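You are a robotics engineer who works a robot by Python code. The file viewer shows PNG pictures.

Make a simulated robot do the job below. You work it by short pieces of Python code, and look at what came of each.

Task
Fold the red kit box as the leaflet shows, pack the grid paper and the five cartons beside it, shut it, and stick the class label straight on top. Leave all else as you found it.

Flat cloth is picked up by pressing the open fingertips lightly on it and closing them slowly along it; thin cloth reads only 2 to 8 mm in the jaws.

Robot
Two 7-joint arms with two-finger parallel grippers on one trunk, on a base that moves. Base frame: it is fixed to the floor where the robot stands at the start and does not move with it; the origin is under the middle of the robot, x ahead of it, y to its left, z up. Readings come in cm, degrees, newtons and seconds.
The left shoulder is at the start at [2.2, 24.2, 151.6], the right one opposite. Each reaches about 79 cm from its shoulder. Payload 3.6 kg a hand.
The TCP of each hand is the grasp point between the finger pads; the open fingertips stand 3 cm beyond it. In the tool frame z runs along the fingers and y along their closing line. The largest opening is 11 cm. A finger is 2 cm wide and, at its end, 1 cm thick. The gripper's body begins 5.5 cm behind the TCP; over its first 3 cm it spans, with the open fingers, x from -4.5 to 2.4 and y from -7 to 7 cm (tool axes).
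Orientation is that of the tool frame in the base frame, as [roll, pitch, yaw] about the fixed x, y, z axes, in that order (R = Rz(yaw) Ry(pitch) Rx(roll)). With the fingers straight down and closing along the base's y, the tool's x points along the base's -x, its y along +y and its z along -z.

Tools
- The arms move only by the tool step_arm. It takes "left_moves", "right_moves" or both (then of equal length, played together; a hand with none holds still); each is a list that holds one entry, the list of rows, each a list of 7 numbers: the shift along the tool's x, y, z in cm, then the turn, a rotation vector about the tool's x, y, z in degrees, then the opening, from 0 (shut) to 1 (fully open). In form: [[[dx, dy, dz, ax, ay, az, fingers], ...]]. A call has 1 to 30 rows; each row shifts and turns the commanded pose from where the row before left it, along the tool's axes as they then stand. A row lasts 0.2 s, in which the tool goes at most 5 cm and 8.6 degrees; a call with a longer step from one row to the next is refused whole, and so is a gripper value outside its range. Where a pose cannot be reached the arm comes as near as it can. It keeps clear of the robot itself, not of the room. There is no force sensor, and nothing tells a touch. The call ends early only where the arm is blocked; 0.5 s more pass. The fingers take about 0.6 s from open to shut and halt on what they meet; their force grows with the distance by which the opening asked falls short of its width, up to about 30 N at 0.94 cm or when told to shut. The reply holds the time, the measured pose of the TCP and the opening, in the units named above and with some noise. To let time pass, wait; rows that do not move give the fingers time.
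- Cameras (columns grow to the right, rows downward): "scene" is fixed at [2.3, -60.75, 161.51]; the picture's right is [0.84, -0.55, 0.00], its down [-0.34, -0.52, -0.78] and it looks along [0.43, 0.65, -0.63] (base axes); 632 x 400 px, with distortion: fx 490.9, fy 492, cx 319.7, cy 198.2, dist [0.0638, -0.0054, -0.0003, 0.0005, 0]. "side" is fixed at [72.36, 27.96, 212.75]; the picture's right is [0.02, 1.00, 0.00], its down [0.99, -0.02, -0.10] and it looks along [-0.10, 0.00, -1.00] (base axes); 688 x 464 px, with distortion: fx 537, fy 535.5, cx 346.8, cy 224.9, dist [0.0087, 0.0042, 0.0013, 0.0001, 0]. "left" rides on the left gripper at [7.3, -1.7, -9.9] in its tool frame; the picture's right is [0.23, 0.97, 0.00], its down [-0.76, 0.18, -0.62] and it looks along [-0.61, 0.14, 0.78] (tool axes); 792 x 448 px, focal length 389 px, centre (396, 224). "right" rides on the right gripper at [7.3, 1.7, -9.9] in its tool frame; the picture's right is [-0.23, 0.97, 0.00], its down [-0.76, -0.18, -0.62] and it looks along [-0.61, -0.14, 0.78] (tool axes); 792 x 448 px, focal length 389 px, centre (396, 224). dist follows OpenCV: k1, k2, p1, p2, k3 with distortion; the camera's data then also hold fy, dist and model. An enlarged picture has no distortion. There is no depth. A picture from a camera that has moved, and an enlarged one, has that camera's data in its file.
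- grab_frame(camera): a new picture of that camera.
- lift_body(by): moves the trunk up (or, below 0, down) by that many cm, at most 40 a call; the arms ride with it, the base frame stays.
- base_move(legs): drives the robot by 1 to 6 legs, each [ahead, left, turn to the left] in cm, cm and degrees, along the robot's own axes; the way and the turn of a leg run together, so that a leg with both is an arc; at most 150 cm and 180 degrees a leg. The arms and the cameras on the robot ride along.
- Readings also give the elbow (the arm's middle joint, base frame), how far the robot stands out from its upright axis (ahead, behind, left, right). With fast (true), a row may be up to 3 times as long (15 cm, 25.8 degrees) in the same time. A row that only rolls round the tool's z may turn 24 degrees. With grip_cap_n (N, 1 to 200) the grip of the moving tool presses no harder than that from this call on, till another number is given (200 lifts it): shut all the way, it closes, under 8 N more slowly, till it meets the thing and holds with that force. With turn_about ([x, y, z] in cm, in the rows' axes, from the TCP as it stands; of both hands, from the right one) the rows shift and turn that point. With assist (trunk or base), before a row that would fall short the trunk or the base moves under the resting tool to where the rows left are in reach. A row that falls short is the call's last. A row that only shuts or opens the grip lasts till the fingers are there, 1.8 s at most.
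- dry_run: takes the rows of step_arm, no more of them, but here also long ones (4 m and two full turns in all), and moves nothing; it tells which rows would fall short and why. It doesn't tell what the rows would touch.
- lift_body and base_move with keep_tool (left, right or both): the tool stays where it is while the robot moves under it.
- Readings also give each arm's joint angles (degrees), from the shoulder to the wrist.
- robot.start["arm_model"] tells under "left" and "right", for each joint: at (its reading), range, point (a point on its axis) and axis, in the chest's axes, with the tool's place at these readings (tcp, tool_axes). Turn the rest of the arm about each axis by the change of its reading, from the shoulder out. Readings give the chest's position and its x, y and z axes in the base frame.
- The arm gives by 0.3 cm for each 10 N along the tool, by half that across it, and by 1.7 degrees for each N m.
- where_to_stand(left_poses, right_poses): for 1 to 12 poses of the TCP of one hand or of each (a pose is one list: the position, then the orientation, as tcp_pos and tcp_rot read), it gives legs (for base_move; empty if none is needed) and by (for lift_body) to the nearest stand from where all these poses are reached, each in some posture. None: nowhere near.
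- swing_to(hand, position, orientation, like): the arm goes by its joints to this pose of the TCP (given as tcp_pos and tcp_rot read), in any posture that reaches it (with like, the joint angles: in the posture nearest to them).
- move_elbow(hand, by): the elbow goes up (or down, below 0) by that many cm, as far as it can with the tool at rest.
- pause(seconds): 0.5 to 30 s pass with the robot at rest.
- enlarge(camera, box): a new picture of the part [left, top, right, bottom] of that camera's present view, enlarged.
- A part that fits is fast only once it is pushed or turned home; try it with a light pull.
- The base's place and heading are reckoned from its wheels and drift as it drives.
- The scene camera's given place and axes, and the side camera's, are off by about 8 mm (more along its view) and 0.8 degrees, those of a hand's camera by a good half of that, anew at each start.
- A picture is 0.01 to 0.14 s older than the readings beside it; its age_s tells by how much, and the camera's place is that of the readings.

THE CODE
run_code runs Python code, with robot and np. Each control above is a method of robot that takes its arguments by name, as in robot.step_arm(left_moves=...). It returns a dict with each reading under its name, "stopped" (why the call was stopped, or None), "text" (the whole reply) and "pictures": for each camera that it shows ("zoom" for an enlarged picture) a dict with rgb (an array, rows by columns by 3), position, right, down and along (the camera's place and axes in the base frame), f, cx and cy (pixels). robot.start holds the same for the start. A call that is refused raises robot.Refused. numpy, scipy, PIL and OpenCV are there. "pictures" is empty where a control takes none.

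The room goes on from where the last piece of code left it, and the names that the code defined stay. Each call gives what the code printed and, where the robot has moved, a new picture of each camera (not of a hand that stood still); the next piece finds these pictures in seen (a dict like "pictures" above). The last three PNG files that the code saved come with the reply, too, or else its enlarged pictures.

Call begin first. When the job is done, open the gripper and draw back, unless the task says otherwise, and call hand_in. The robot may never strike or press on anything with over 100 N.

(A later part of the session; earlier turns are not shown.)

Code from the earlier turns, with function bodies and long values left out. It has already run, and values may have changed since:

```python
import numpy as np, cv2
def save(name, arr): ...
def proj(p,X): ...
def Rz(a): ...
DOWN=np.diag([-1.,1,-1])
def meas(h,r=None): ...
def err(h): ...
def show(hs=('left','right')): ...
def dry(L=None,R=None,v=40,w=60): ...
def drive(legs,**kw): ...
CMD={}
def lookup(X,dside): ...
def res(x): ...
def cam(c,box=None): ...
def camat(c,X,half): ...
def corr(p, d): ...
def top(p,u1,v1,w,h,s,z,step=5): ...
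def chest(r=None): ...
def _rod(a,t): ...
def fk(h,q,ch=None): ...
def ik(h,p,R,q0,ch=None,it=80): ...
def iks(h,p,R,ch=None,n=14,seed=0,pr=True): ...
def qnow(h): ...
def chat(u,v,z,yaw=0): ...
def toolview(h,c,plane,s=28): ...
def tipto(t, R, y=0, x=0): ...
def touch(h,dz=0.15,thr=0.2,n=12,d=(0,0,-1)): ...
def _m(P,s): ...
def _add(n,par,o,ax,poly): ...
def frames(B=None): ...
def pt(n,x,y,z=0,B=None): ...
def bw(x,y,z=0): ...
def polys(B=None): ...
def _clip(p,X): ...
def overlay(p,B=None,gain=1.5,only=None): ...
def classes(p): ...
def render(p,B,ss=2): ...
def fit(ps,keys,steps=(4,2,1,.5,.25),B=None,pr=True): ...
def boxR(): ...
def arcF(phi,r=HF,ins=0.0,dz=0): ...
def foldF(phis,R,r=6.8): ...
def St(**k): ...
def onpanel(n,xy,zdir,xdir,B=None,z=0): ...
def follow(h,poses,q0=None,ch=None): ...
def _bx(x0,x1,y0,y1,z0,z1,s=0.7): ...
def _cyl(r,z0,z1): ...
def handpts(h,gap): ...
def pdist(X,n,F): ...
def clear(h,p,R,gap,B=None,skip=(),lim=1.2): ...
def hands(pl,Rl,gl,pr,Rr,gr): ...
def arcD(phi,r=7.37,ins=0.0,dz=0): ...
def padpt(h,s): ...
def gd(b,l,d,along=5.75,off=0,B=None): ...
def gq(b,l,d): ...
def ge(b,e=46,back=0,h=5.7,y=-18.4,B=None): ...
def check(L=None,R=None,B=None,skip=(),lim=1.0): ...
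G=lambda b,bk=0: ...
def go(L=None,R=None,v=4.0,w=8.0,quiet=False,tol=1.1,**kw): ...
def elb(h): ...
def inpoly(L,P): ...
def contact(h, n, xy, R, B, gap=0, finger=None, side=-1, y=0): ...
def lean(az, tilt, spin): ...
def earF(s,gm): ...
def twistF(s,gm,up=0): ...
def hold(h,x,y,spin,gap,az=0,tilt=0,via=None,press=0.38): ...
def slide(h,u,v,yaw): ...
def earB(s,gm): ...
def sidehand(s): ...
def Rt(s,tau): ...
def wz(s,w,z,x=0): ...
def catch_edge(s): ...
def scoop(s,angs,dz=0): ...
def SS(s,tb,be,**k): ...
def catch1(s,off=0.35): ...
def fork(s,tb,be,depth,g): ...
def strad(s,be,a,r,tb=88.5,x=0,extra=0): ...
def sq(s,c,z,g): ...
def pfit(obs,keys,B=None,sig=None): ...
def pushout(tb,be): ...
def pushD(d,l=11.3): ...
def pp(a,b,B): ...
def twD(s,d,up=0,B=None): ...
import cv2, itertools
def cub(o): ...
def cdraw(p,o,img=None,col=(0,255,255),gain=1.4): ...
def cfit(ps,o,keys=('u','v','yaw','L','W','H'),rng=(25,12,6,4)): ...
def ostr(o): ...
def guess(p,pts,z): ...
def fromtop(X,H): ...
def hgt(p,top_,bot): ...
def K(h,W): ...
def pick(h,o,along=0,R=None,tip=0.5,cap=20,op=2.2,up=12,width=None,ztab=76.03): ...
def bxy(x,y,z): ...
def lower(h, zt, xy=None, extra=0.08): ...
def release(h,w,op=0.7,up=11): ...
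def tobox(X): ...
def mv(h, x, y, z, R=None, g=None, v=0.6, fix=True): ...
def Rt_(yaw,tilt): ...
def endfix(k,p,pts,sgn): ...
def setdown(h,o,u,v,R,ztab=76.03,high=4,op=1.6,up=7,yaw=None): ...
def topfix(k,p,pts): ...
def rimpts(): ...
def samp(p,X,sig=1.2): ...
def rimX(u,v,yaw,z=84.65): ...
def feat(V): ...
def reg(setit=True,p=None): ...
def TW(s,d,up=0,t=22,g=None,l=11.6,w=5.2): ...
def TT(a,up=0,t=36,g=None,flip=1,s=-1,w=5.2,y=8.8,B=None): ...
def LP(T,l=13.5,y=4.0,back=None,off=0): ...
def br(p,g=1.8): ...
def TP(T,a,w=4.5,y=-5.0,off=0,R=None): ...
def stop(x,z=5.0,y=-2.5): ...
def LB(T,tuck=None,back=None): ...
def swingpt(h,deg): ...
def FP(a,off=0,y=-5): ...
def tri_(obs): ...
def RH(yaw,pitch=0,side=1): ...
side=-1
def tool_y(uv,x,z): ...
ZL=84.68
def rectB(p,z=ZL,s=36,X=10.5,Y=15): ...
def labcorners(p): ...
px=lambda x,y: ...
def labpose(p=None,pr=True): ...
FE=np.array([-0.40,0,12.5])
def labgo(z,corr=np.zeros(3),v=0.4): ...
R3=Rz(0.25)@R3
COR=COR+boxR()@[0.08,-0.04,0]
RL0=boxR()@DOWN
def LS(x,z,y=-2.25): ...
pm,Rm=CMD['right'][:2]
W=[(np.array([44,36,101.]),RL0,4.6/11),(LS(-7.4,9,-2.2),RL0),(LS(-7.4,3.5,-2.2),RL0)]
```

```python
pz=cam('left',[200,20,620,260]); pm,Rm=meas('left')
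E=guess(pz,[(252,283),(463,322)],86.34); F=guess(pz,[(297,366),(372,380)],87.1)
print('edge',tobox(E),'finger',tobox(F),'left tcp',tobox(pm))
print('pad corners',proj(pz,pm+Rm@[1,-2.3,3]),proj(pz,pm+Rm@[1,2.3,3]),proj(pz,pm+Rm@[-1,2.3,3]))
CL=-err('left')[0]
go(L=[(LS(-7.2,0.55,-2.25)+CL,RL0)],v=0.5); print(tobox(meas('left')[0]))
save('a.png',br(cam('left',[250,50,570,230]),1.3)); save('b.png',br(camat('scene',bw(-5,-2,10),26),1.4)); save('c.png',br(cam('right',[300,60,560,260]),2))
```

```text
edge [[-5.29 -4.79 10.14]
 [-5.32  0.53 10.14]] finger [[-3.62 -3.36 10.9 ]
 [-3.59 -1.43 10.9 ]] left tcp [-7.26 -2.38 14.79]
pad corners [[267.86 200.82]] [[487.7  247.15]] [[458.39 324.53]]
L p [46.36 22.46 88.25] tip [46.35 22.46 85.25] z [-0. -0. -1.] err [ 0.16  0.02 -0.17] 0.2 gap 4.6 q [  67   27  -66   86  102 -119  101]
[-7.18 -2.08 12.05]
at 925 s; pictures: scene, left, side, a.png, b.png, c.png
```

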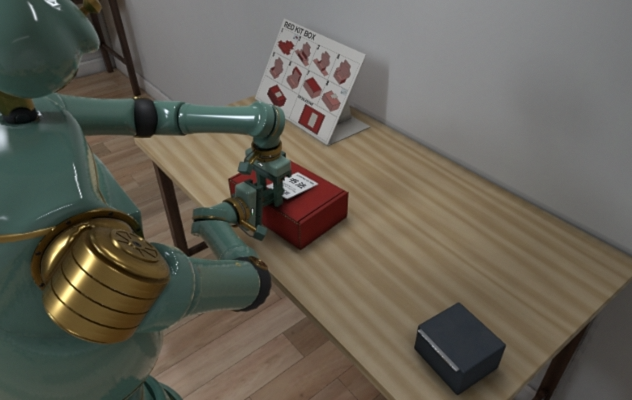

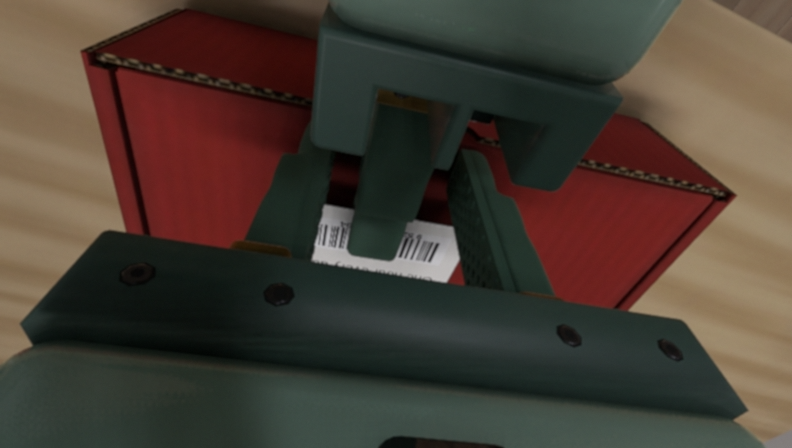

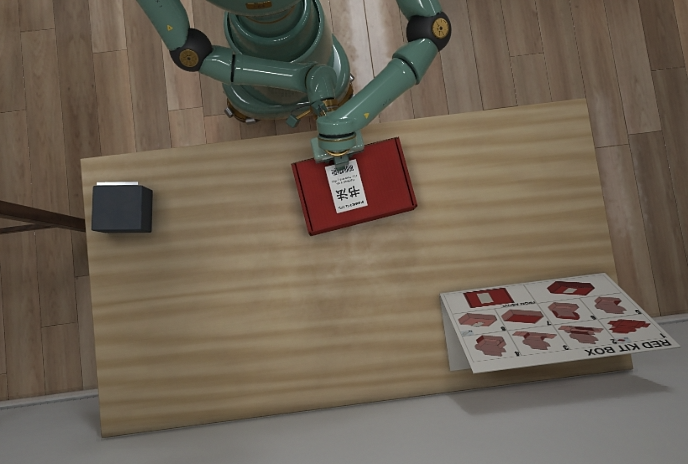

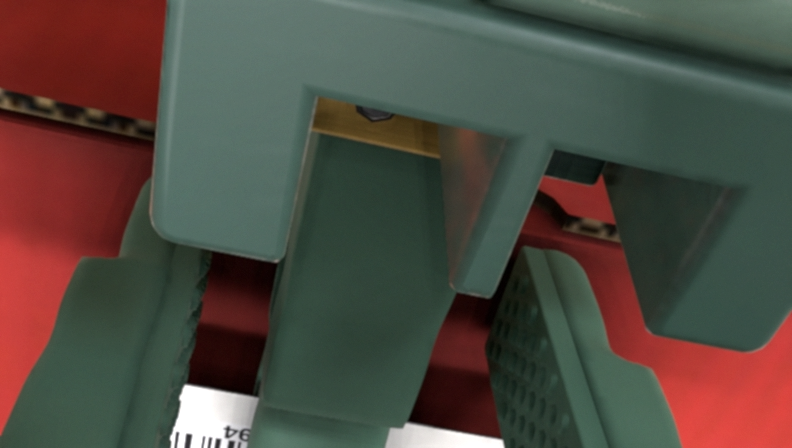

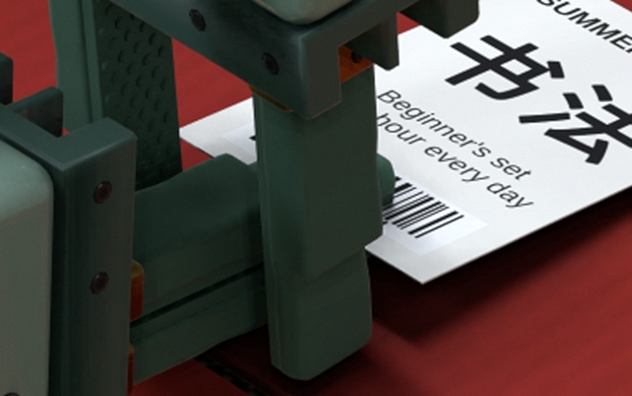

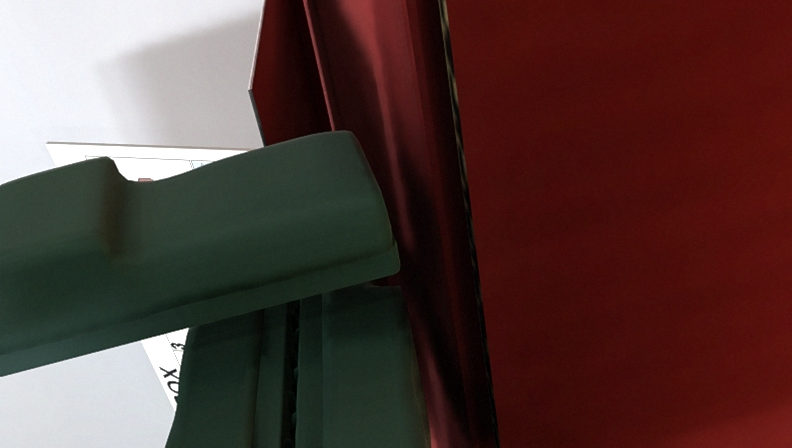

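```python
CL=CL+boxR()@[0,-0.17,0]
go(L=[(LS(-6.6,0.5,-2.3)+CL,RL0)],v=0.15); print(tobox(meas('left')[0]))
ps0=camat('side',bw(0,-2,8.5),45); q0=labcorners(ps0)
P,Rr=CMD['right'][:2]; P=P.copy()
go(R=[(P+[0,0,0.15],Rr,0.35/11),(P+[0,0,0.28],Rr,0.6/11),(P+[0,0,0.28],Rr,0.6/11),(P+[0,0,0.28],Rr,0.6/11)])
ps1=camat('side',bw(0,-2,8.5),45); print(labcorners(ps1)-q0)
save('a.png',np.hstack([br(ps0,1.3),br(ps1,1.3)])); save('b.png',br(camat('scene',bw(-3,-2,10),36),1.4)); save('c.png',br(cam('right',[300,0,620,240]),2))
```

```text
L p [46.99 22.25 88.13] tip [46.98 22.25 85.13] z [-0. -0. -1.] err [ 0.16 -0.06 -0.24] 0.2 gap 4.6 q [  67   26  -66   84  102 -118  100]
[-6.6  -2.38 11.93]
R p [47.02 22.36 86.77] tip [49.96 22.78 86.34] z [ 0.98  0.14 -0.14] err [-0.01  0.19  0.08] 0.4 gap 0.58 q [ 51 -11 -91  64 -17 -84  34]
[[ 0.27 -1.66]
 [-0.24 -1.13]
 [-0.23 -1.54]
 [ 1.72  3.94]]
at 927 s; pictures: scene, right, left, side, a.png, b.png, c.png
```

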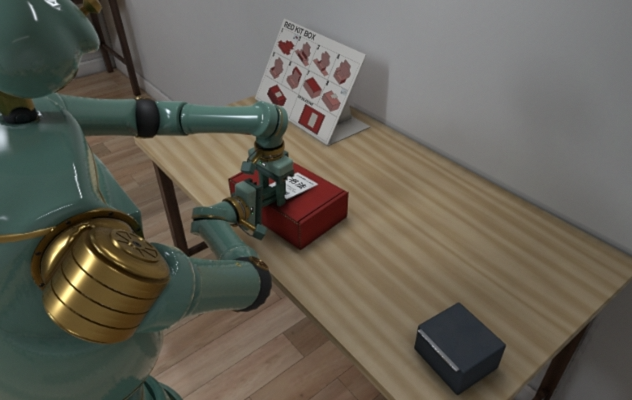

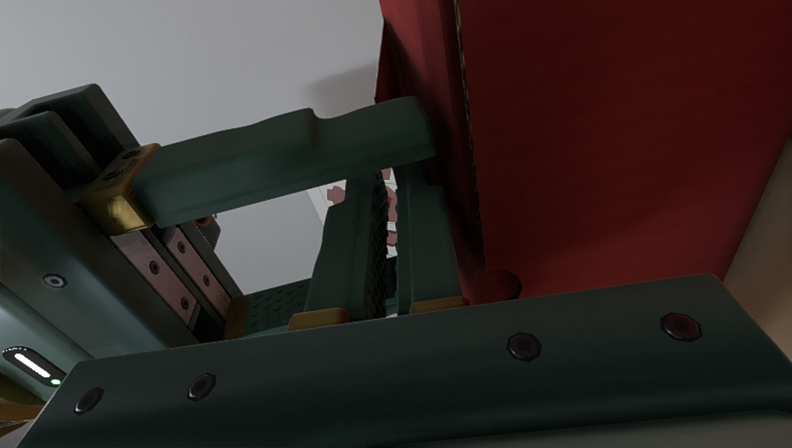

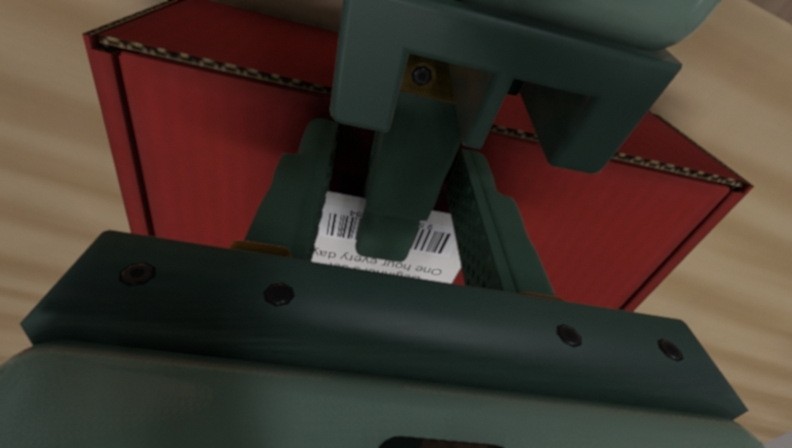

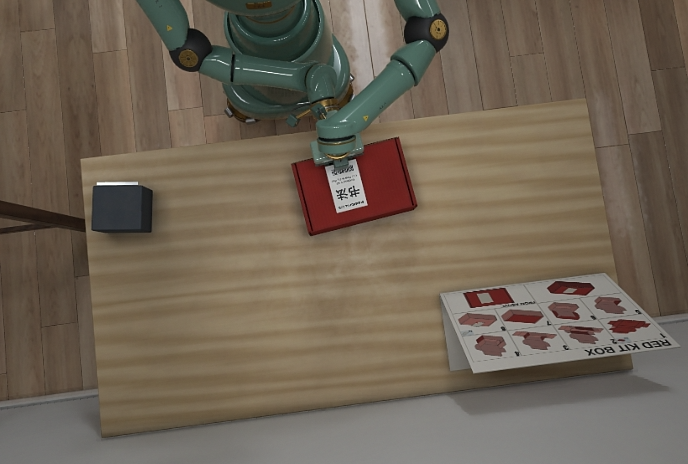

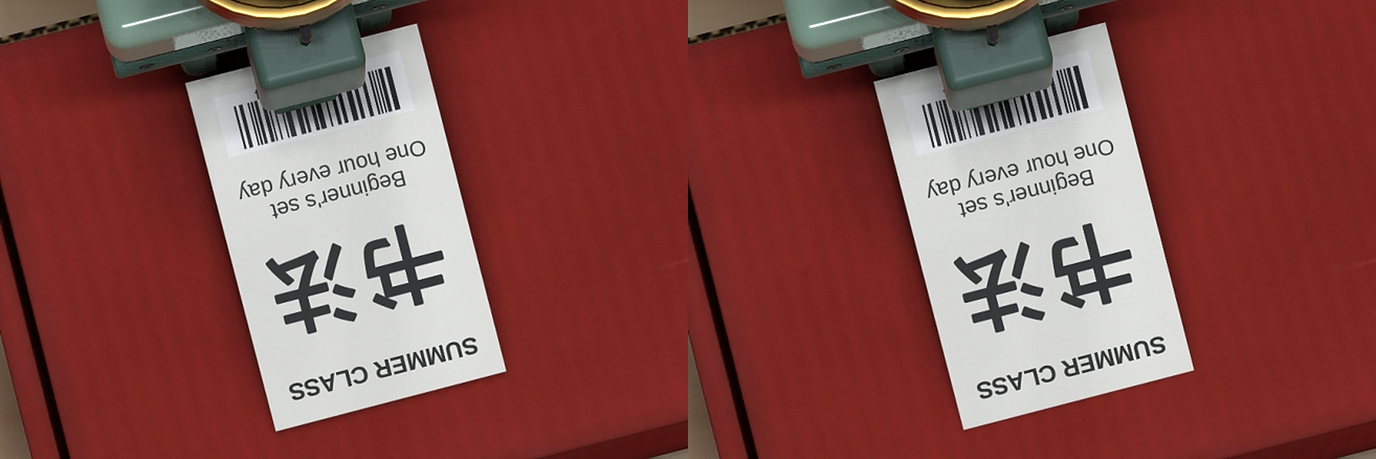

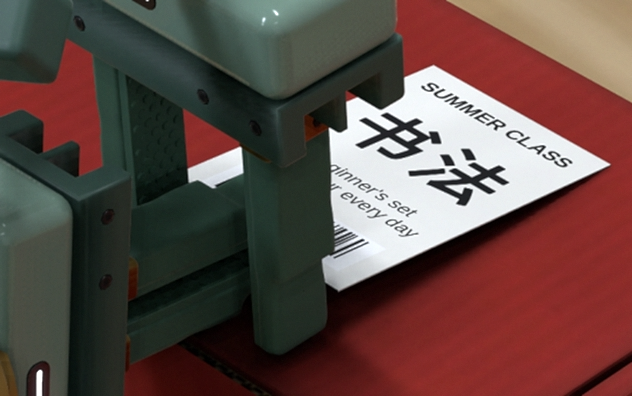

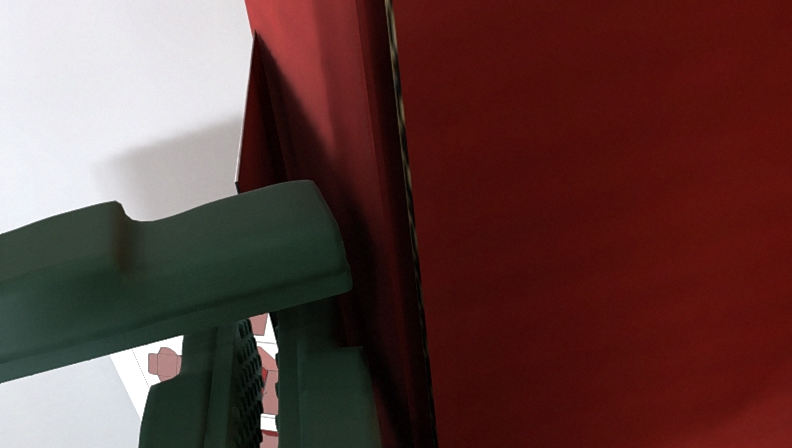

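```python
bx=boxR()@[1,0,0]; P=CMD['right'][0].copy()
go(R=[(P-bx*1.0,Rr)],v=0.12,quiet=True)
psa=camat('side',bw(0,-2,8.5),45)
go(R=[(P-bx*3.0,Rr)],v=0.12)
ps1=camat('side',bw(0,-2,8.5),45); print(labcorners(psa)-q0); print(labcorners(ps1)-q0)
save('a.png',np.hstack([br(psa,1.3),br(ps1,1.3)])); save('b.png',br(camat('scene',bw(-3,-2,10),36),1.4)); save('c.png',br(cam('right',[300,0,620,240]),2))
```

```text
R p [43.86 21.75 86.66] tip [46.8  22.17 86.23] z [ 0.98  0.14 -0.14] err [-0.2   0.01 -0.03] 0.4 gap 0.58 q [ 48  -9 -92  71 -16 -90  34]
[[  0.94  -4.18]
 [ -3.63  -8.44]
 [ -4.07 -10.92]
 [  3.56   5.07]]
[[ 1.21  0.57]
 [-0.81 -4.31]
 [-1.13 -7.21]
 [ 7.01 10.9 ]]
at 933 s; pictures: scene, right, side, a.png, b.png, c.png
```

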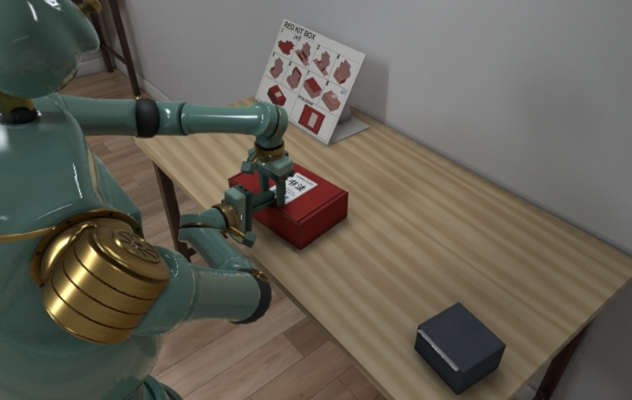

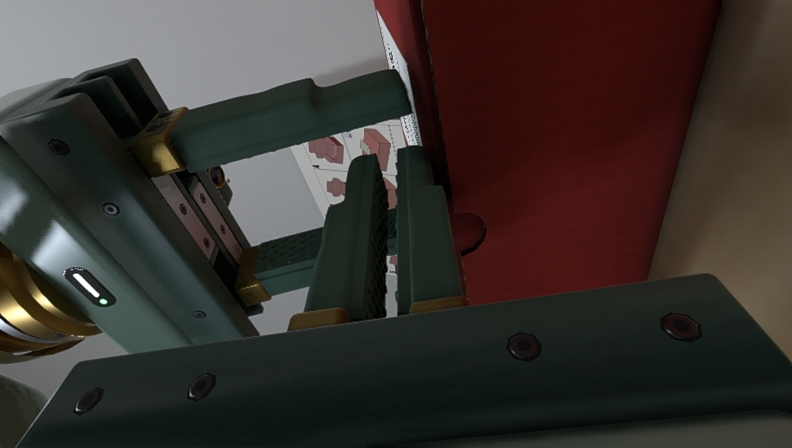

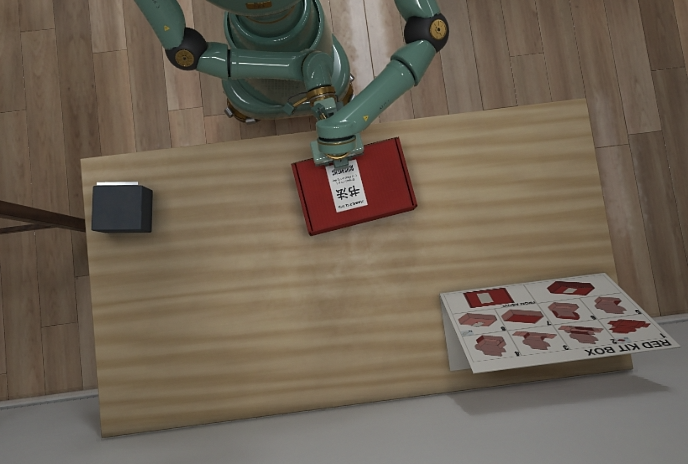

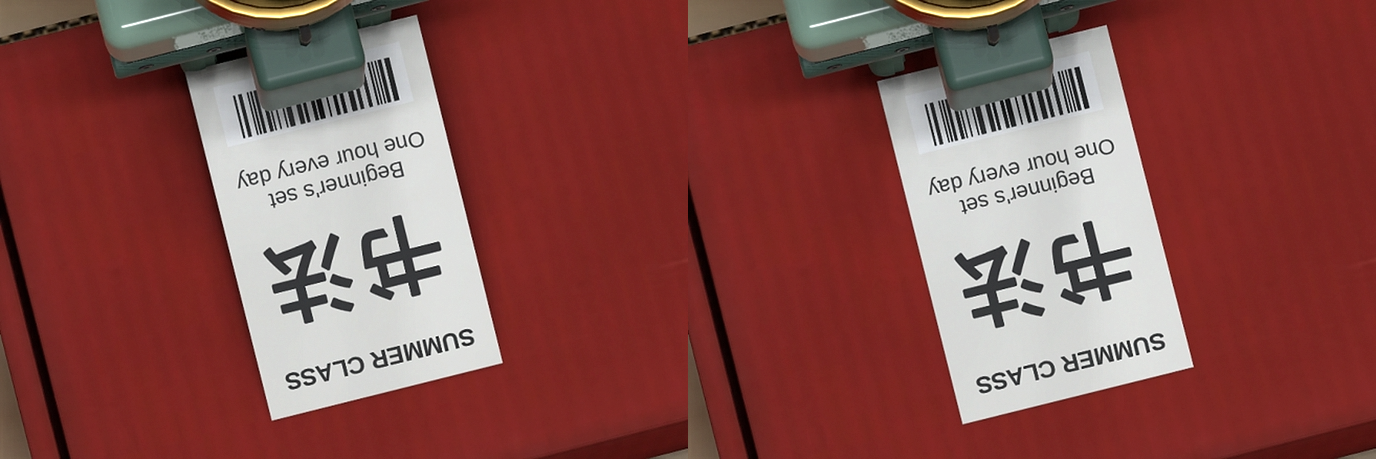

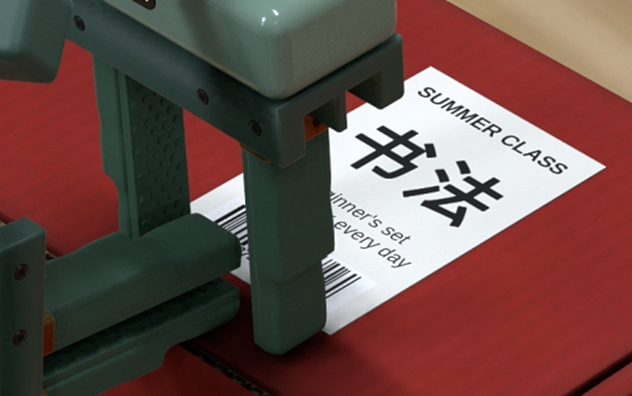

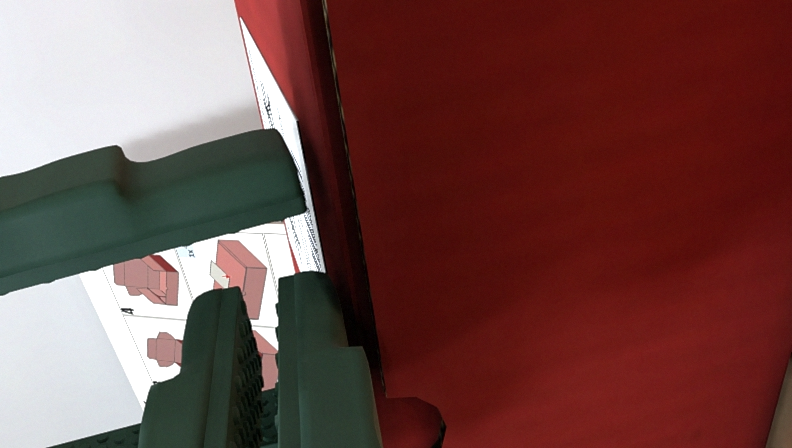

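```python
PL=CMD['left'][0].copy()
go(L=[(PL-bx*0.3+[0,0,1.5],RL0)],v=0.3,quiet=True); go(L=[(PL+[0,0,7],RL0)],v=1.5,quiet=True)
P=CMD['right'][0].copy()
go(R=[(P-bx*1.5+[0,0,1],Rr),(P-bx*1.5+[0,-18,2],Rr)],v=1.5,quiet=True)
go(L=[(np.array([42,42,97.]),RL0,0)],v=3,quiet=True)
def labflat():
    ps=camat('side',bw(0,0,8.5),80); T=tobox(guess(ps,labcorners(ps),ZL+0.03)); i=np.argsort(T[:,0]); near,far=T[i[:2]],T[i[2:]]
    near=near[np.argsort(near[:,1])]; far=far[np.argsort(far[:,1])]; a=far.mean(0)-near.mean(0); b=(far[1]-far[0]+near[1]-near[0])/2
    print('centre',T.mean(0)[:2],'yaw %.2f %.2f'%(np.degrees(np.arctan2(a[1],a[0])),np.degrees(np.arctan2(-b[0],b[1]))),'size %.2f %.2f'%(np.linalg.norm(a),np.linalg.norm(b)))
    im,xs,ys=rectB(ps); im=np.clip(im*1.4,0,255).astype(np.uint8).copy()
    for y in(-13.38,13.38): cv2.line(im,px(10.5,y),px(-10.5,y),(0,255,255),1)
    for x in(-8.75,8.75): cv2.line(im,px(x,15),px(x,-15),(0,255,255),1)
    cv2.rectangle(im,px(5.65,1.92),px(-5.75,-5.68),(0,200,0),1)
    save('a.png',im); return ps
ps=labflat()
```

```text
centre [-0.15 -1.85] yaw -0.44 -0.52 size 11.40 7.58
at 941 s; pictures: scene, right, left, side, a.png
```

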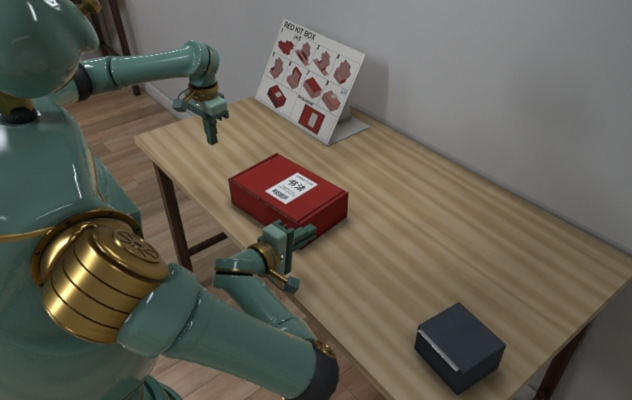

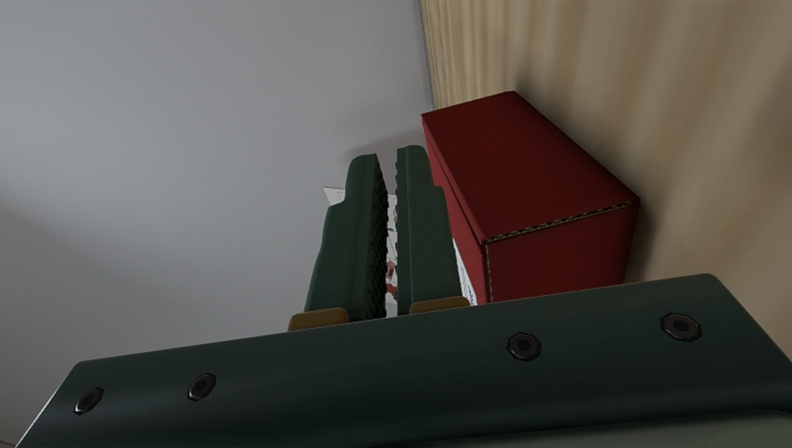

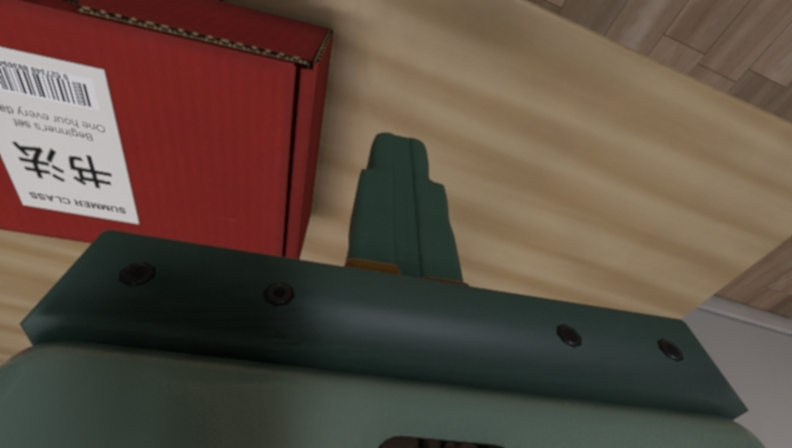

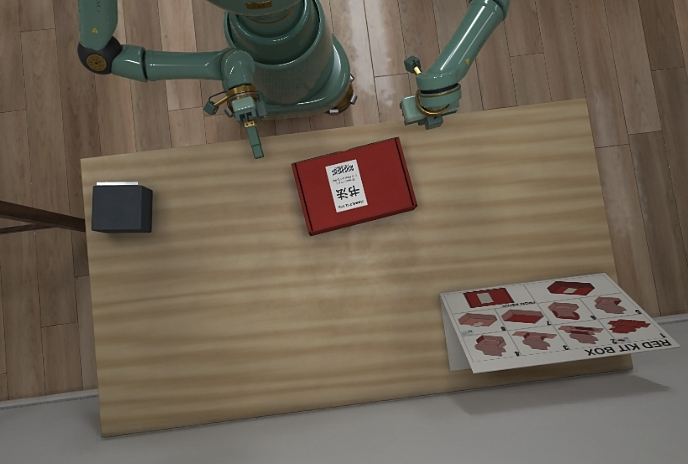

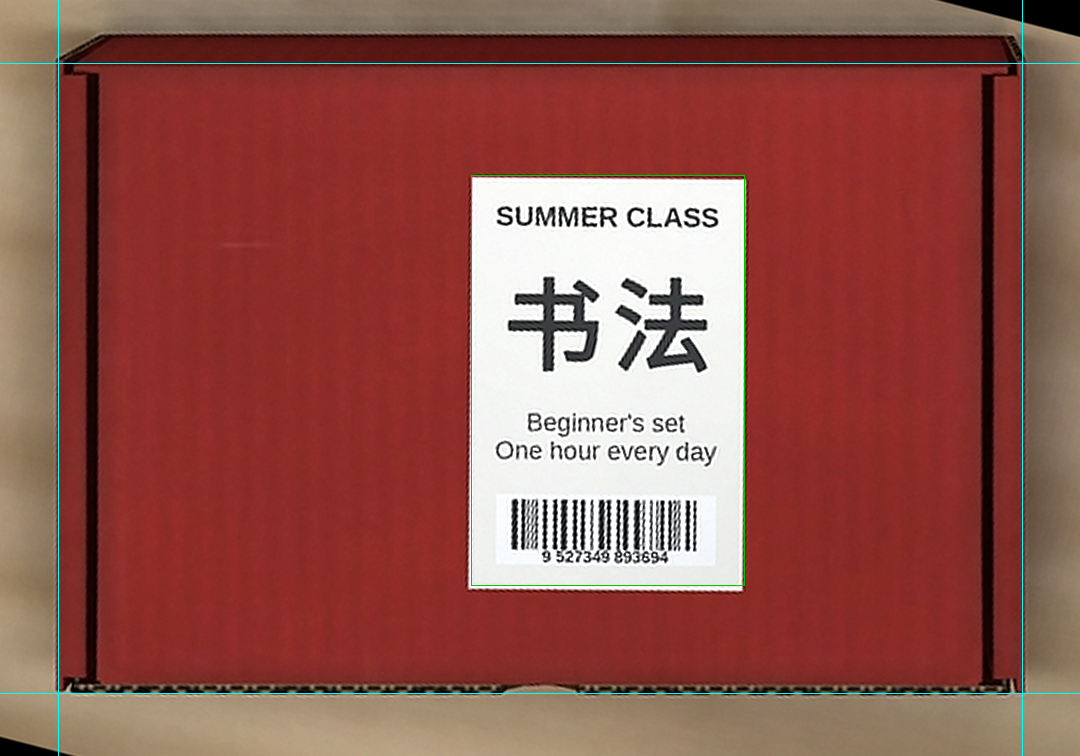

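```python
RLq=boxR()@Rz(-30)@DOWN
def LQ(x,y,z): t=bw(-0.15+x,-1.85+y,0); t[2]=ZL+z; return tipto(t,RLq)
def press(x,y,f=0.32,hold_=1.0):
    go(L=[(LQ(x,y,1.2),RLq)],v=2,quiet=True); go(L=[(LQ(x,y,0.5),RLq)],v=0.35,quiet=True); e0=err('left')[0].copy()
    z=0.04-e0[2]-0.12
    for k in range(6):
        go(L=[(LQ(x,y,z),RLq)],v=0.15,quiet=True); d=err('left')[0][2]-e0[2]
        if d>f: break
        z-=0.12
    robot.pause(seconds=hold_); print((x,y),'tip z %.2f defl %.2f'%(meas('left')[0][2]-3,d),'k',k)
    go(L=[(LQ(x,y,1.2),RLq)],v=0.4,quiet=True)
go(L=[(LQ(0,0,6),RLq,0)],v=3,quiet=True)
press(0,0,hold_=2)
save('b.png',br(camat('scene',bw(0,-2,9),50),1.3))
```

```text
(0, 0) tip z 84.64 defl 0.40 k 3
at 950 s; pictures: scene, left, side, b.png
```

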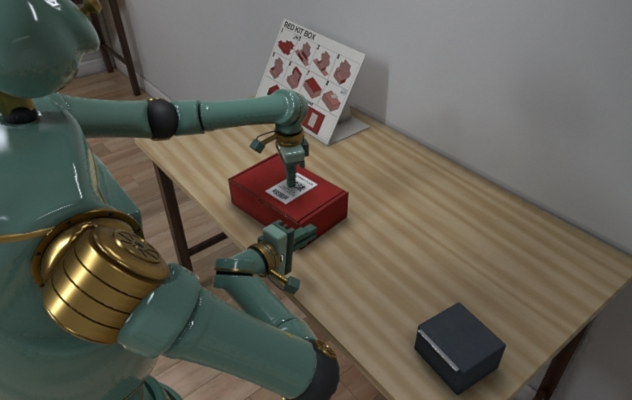

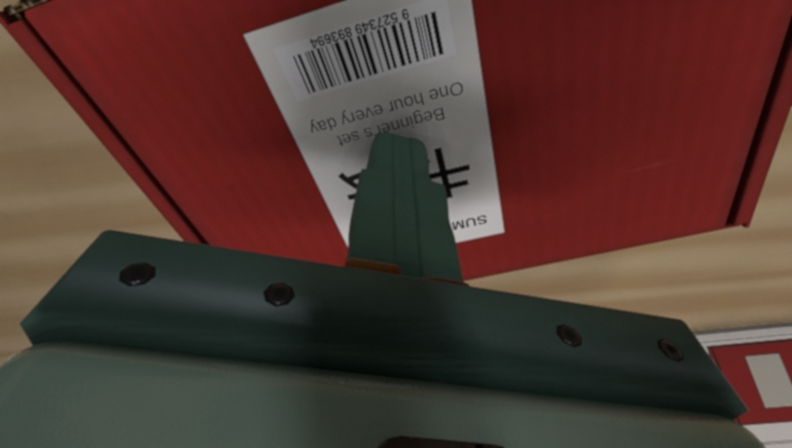

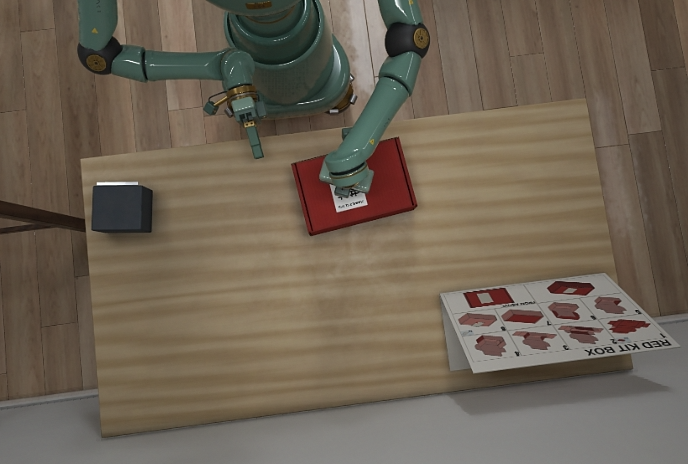

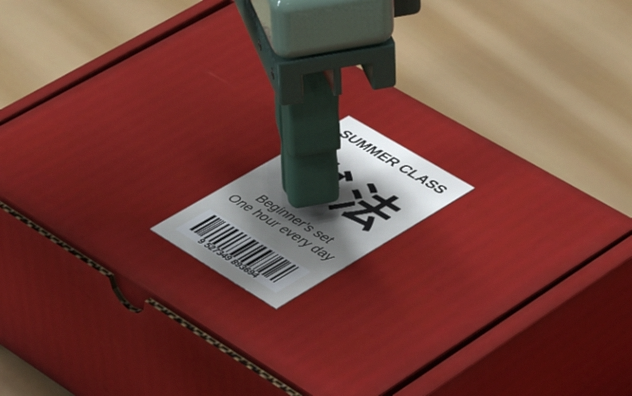

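```python
RLq=boxR()@DOWN
pts=[(0,2.5),(0,-2.5),(2.2,-2.5),(2.2,0),(2.2,2.5),(4.4,2.5),(4.4,0),(4.4,-2.5),(-2.2,-2.5),(-2.2,0),(-2.2,2.5),(-4.4,2.5),(-4.4,0),(-4.4,-2.5)]
go(L=[(LQ(0,0,2),RLq)],v=1,quiet=True)
for x,y in pts: press(x,y,f=0.28,hold_=0.8)
go(L=[(LQ(-4.4,-2.5,7),RLq),(np.array([42,42,97.]),RL0,0)],v=3,quiet=True)
ps=labflat()
```

```text
(0, 2.5) tip z 84.68 defl 0.32 k 2
(0, -2.5) tip z 84.70 defl 0.34 k 2
(2.2, -2.5) tip z 84.71 defl 0.35 k 2
(2.2, 0) tip z 84.69 defl 0.33 k 2
(2.2, 2.5) tip z 84.65 defl 0.29 k 2
(4.4, 2.5) tip z 84.69 defl 0.33 k 2
(4.4, 0) tip z 84.71 defl 0.35 k 2
(4.4, -2.5) tip z 84.67 defl 0.31 k 2
(-2.2, -2.5) tip z 84.83 defl 0.35 k 1
(-2.2, 0) tip z 84.77 defl 0.29 k 1
(-2.2, 2.5) tip z 84.76 defl 0.28 k 1
(-4.4, 2.5) tip z 84.80 defl 0.32 k 1
(-4.4, 0) tip z 84.67 defl 0.31 k 2
(-4.4, -2.5) tip z 84.71 defl 0.35 k 2
centre [-0.15 -1.86] yaw -0.46 -0.44 size 11.40 7.57
at 1023 s; pictures: scene, left, side, a.png
```

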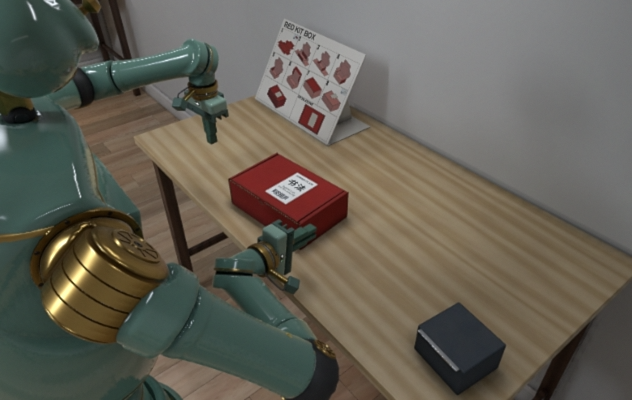

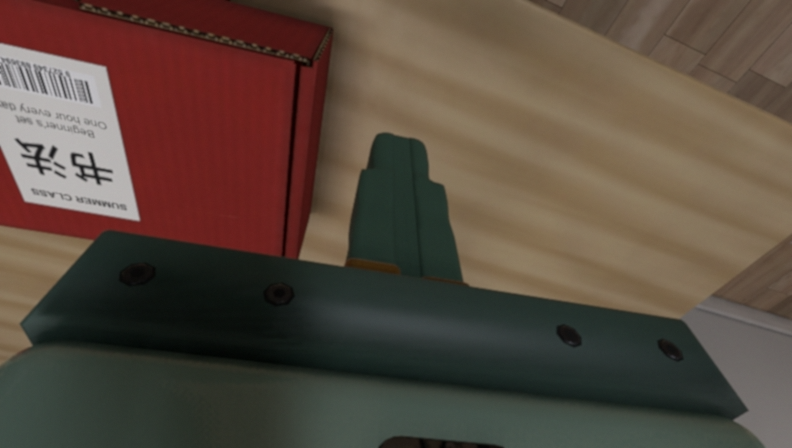

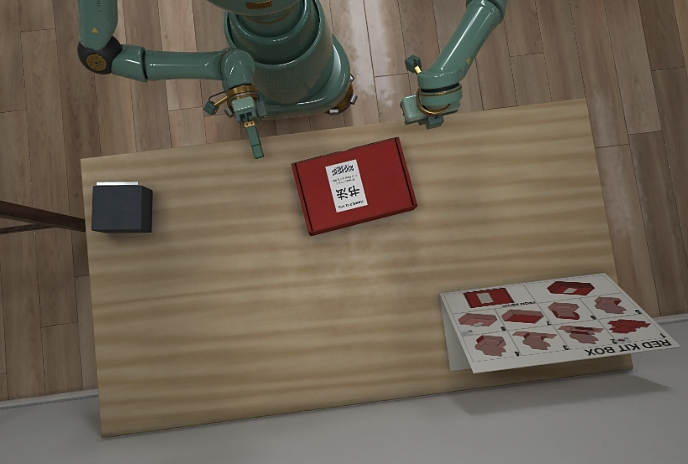

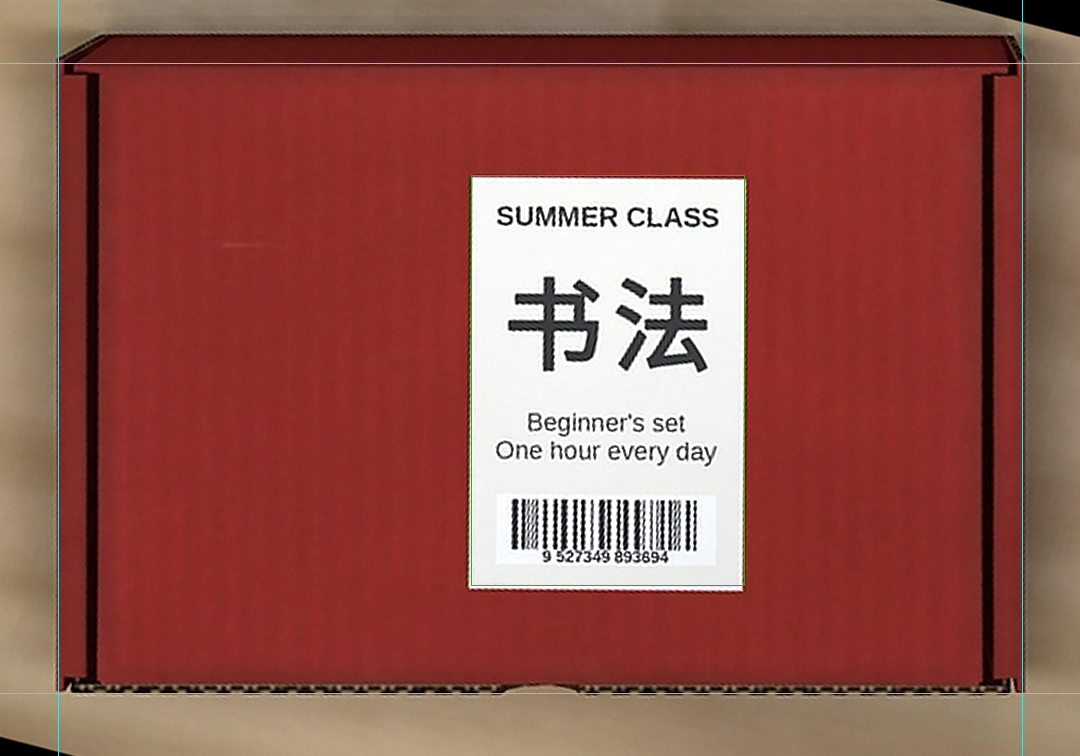

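```python
go(L=[(LQ(0,0,7),RLq,0)],v=3,quiet=True); go(L=[(LQ(0,0,1.2),RLq)],v=2,quiet=True); go(L=[(LQ(0,0,0.5),RLq)],v=0.35,quiet=True); e0=err('left')[0].copy()
z=0.04-e0[2]-0.05
for k in range(5):
    go(L=[(LQ(0,0,z),RLq)],v=0.1,quiet=True); d=err('left')[0][2]-e0[2]
    if d>0.15: break
    z-=0.06
m0=tobox(meas('left')[0]); print('defl',d,m0)
go(L=[(LQ(0.55,0,z),RLq)],v=0.1,quiet=True); print(tobox(meas('left')[0])-m0,err('left')[0]-e0)
go(L=[(LQ(0.5,0,1.2),RLq)],v=0.3,quiet=True)
go(L=[(LQ(0,0,7),RLq),(np.array([42,42,97.]),RL0,0)],v=3,quiet=True)
old=ps; ps=labflat()
save('b.png',np.clip(np.abs(ps['rgb'].astype(int)-old['rgb'].astype(int))*3,0,255).astype(np.uint8))
```

```text
defl 0.18999999999999773 [-0.03 -1.93 11.48]
[ 0.4  -0.32  0.12] [-0.13 -0.21  0.31]
centre [-0.12 -1.86] yaw -0.44 -0.45 size 11.40 7.57
at 1034 s; pictures: scene, side, a.png, b.png
```

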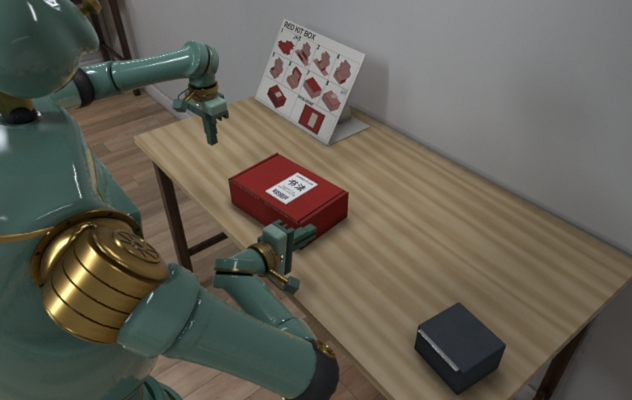

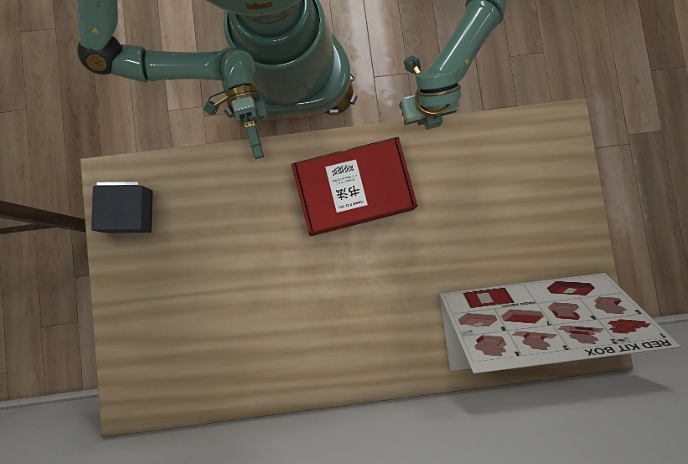

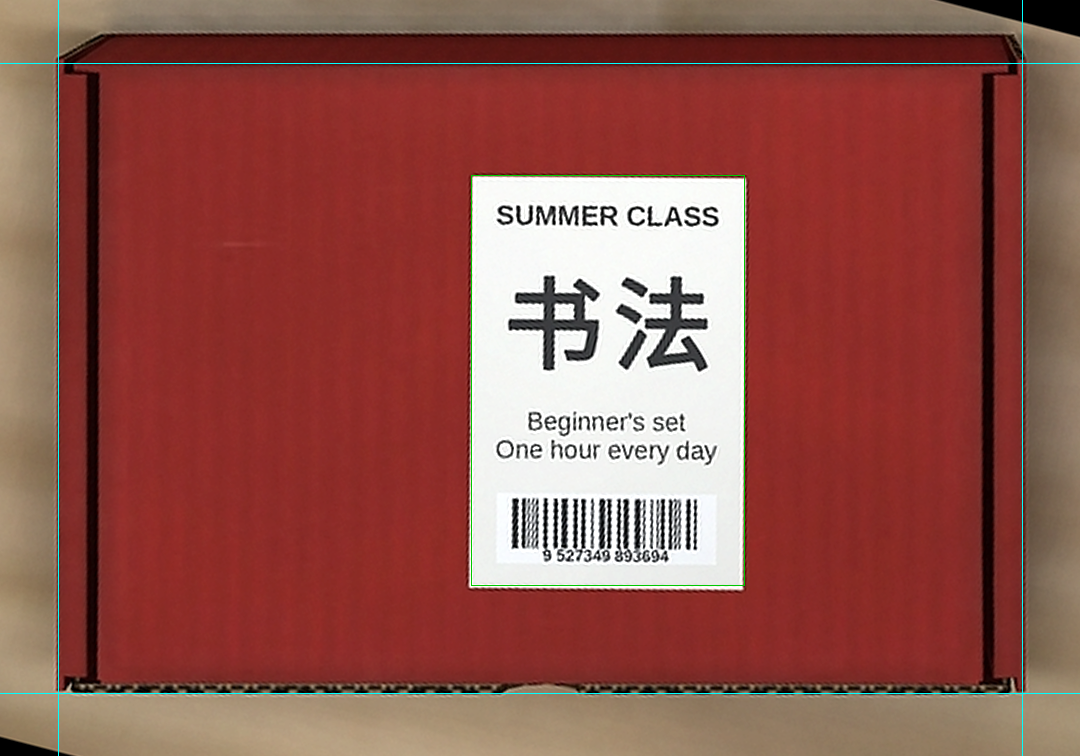

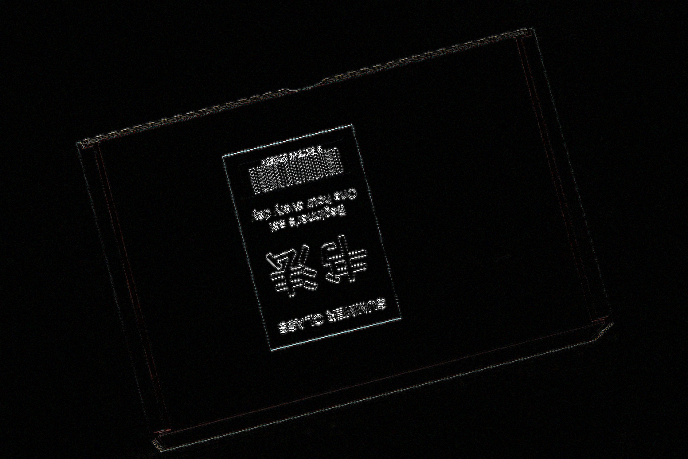

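```python
P,Rr=CMD['right'][:2]
go(R=[(P+[-3,-3,3],Rr,1.0)],L=[(np.array([36,48,99.]),DOWN,1.0)],v=2,grip_cap_n=200)
robot.pause(seconds=20)
save('a.png',np.vstack([br(camat('scene',bw(0,0,5),72),1.6),br(camat('scene',bw(-8,-12,8),22),1.9)]))
s0=robot.start['pictures']['side']['rgb']; s1=robot.grab_frame(camera='side')['pictures']['side']['rgb']
save('b.png',np.hstack([s0,s1]))
go(R=[(CMD['right'][0]+[0,-6,3],Rr)],v=2,quiet=True)
drive([[-12,0,0]])
```

```text
L p [36.14 47.93 98.8 ] tip [36.14 47.92 95.8 ] z [ 0. -0. -1.] err [ 0.14 -0.07 -0.2 ] 0.1 gap 10.97 q [  55   73  -43  112  124 -123   76]
R p [39.52  0.56 91.65] tip [42.45  0.99 91.22] z [ 0.98  0.14 -0.14] err [-0.06  0.03 -0.04] 0.4 gap 11.0 q [ 46  33 -91 121 -15 -96  30]
drive None [-17.61   7.24   0.  ] 0.0
L p [24.01 47.88 98.84] tip [24.01 47.87 95.84] z [ 0. -0. -1.] err [0. 0. 0.] 0.0 gap 10.97 q [  55   73  -43  112  124 -123   76]
R p [27.28 -5.46 94.76] tip [30.22 -5.03 94.33] z [ 0.98  0.14 -0.14] err [0. 0. 0.] 0.0 gap 11.0 q [ 49  46 -90 130 -13 -93  30]
at 1058 s; pictures: scene, right, left, side, a.png, b.png
```

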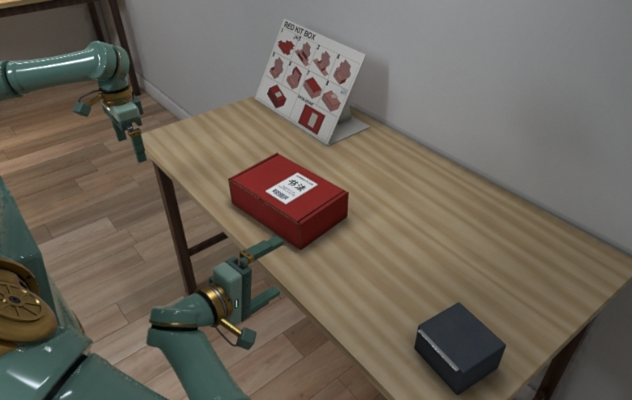

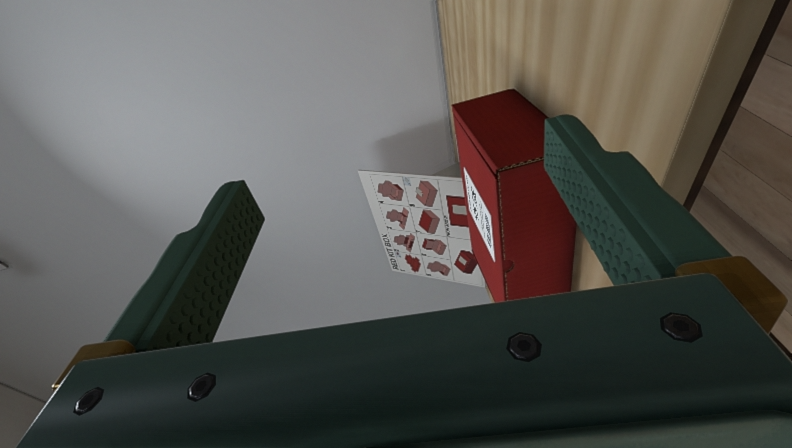

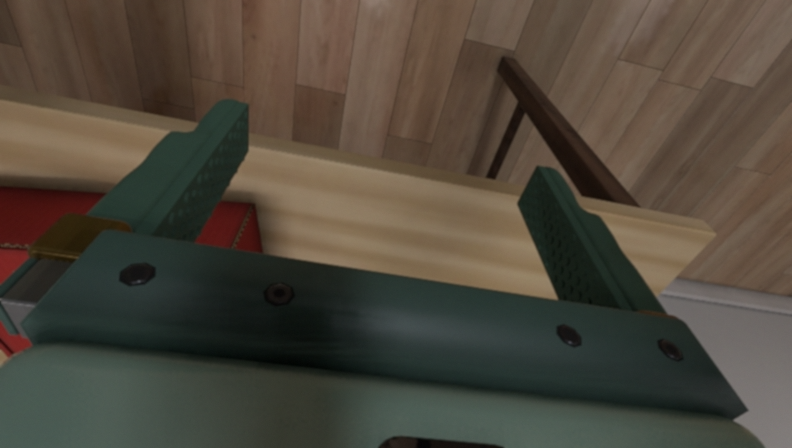

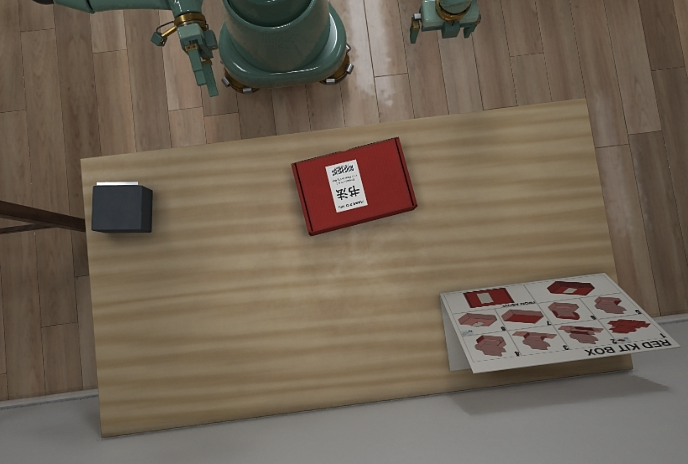

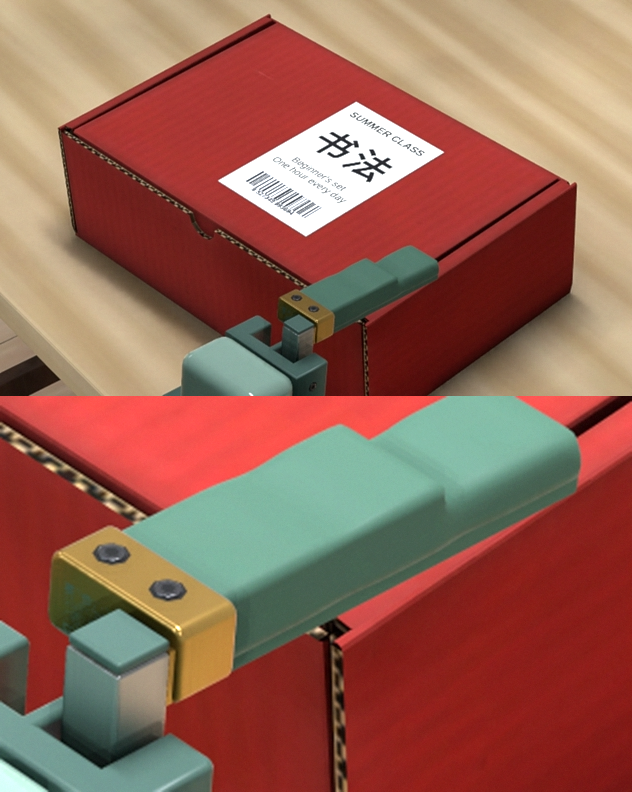

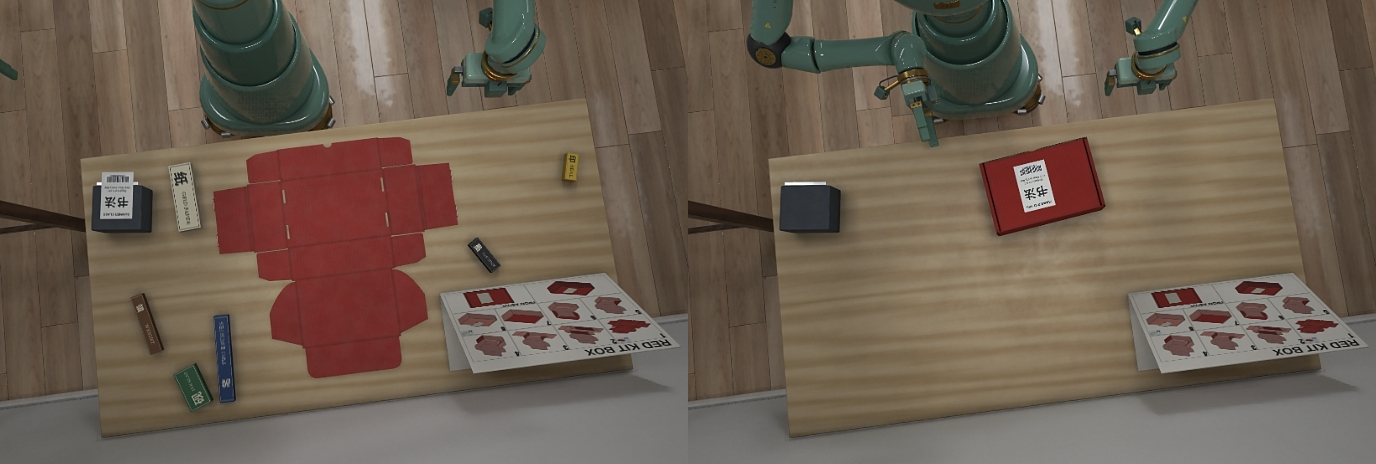

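Request:
hand_in()

```text
Handed in.
```

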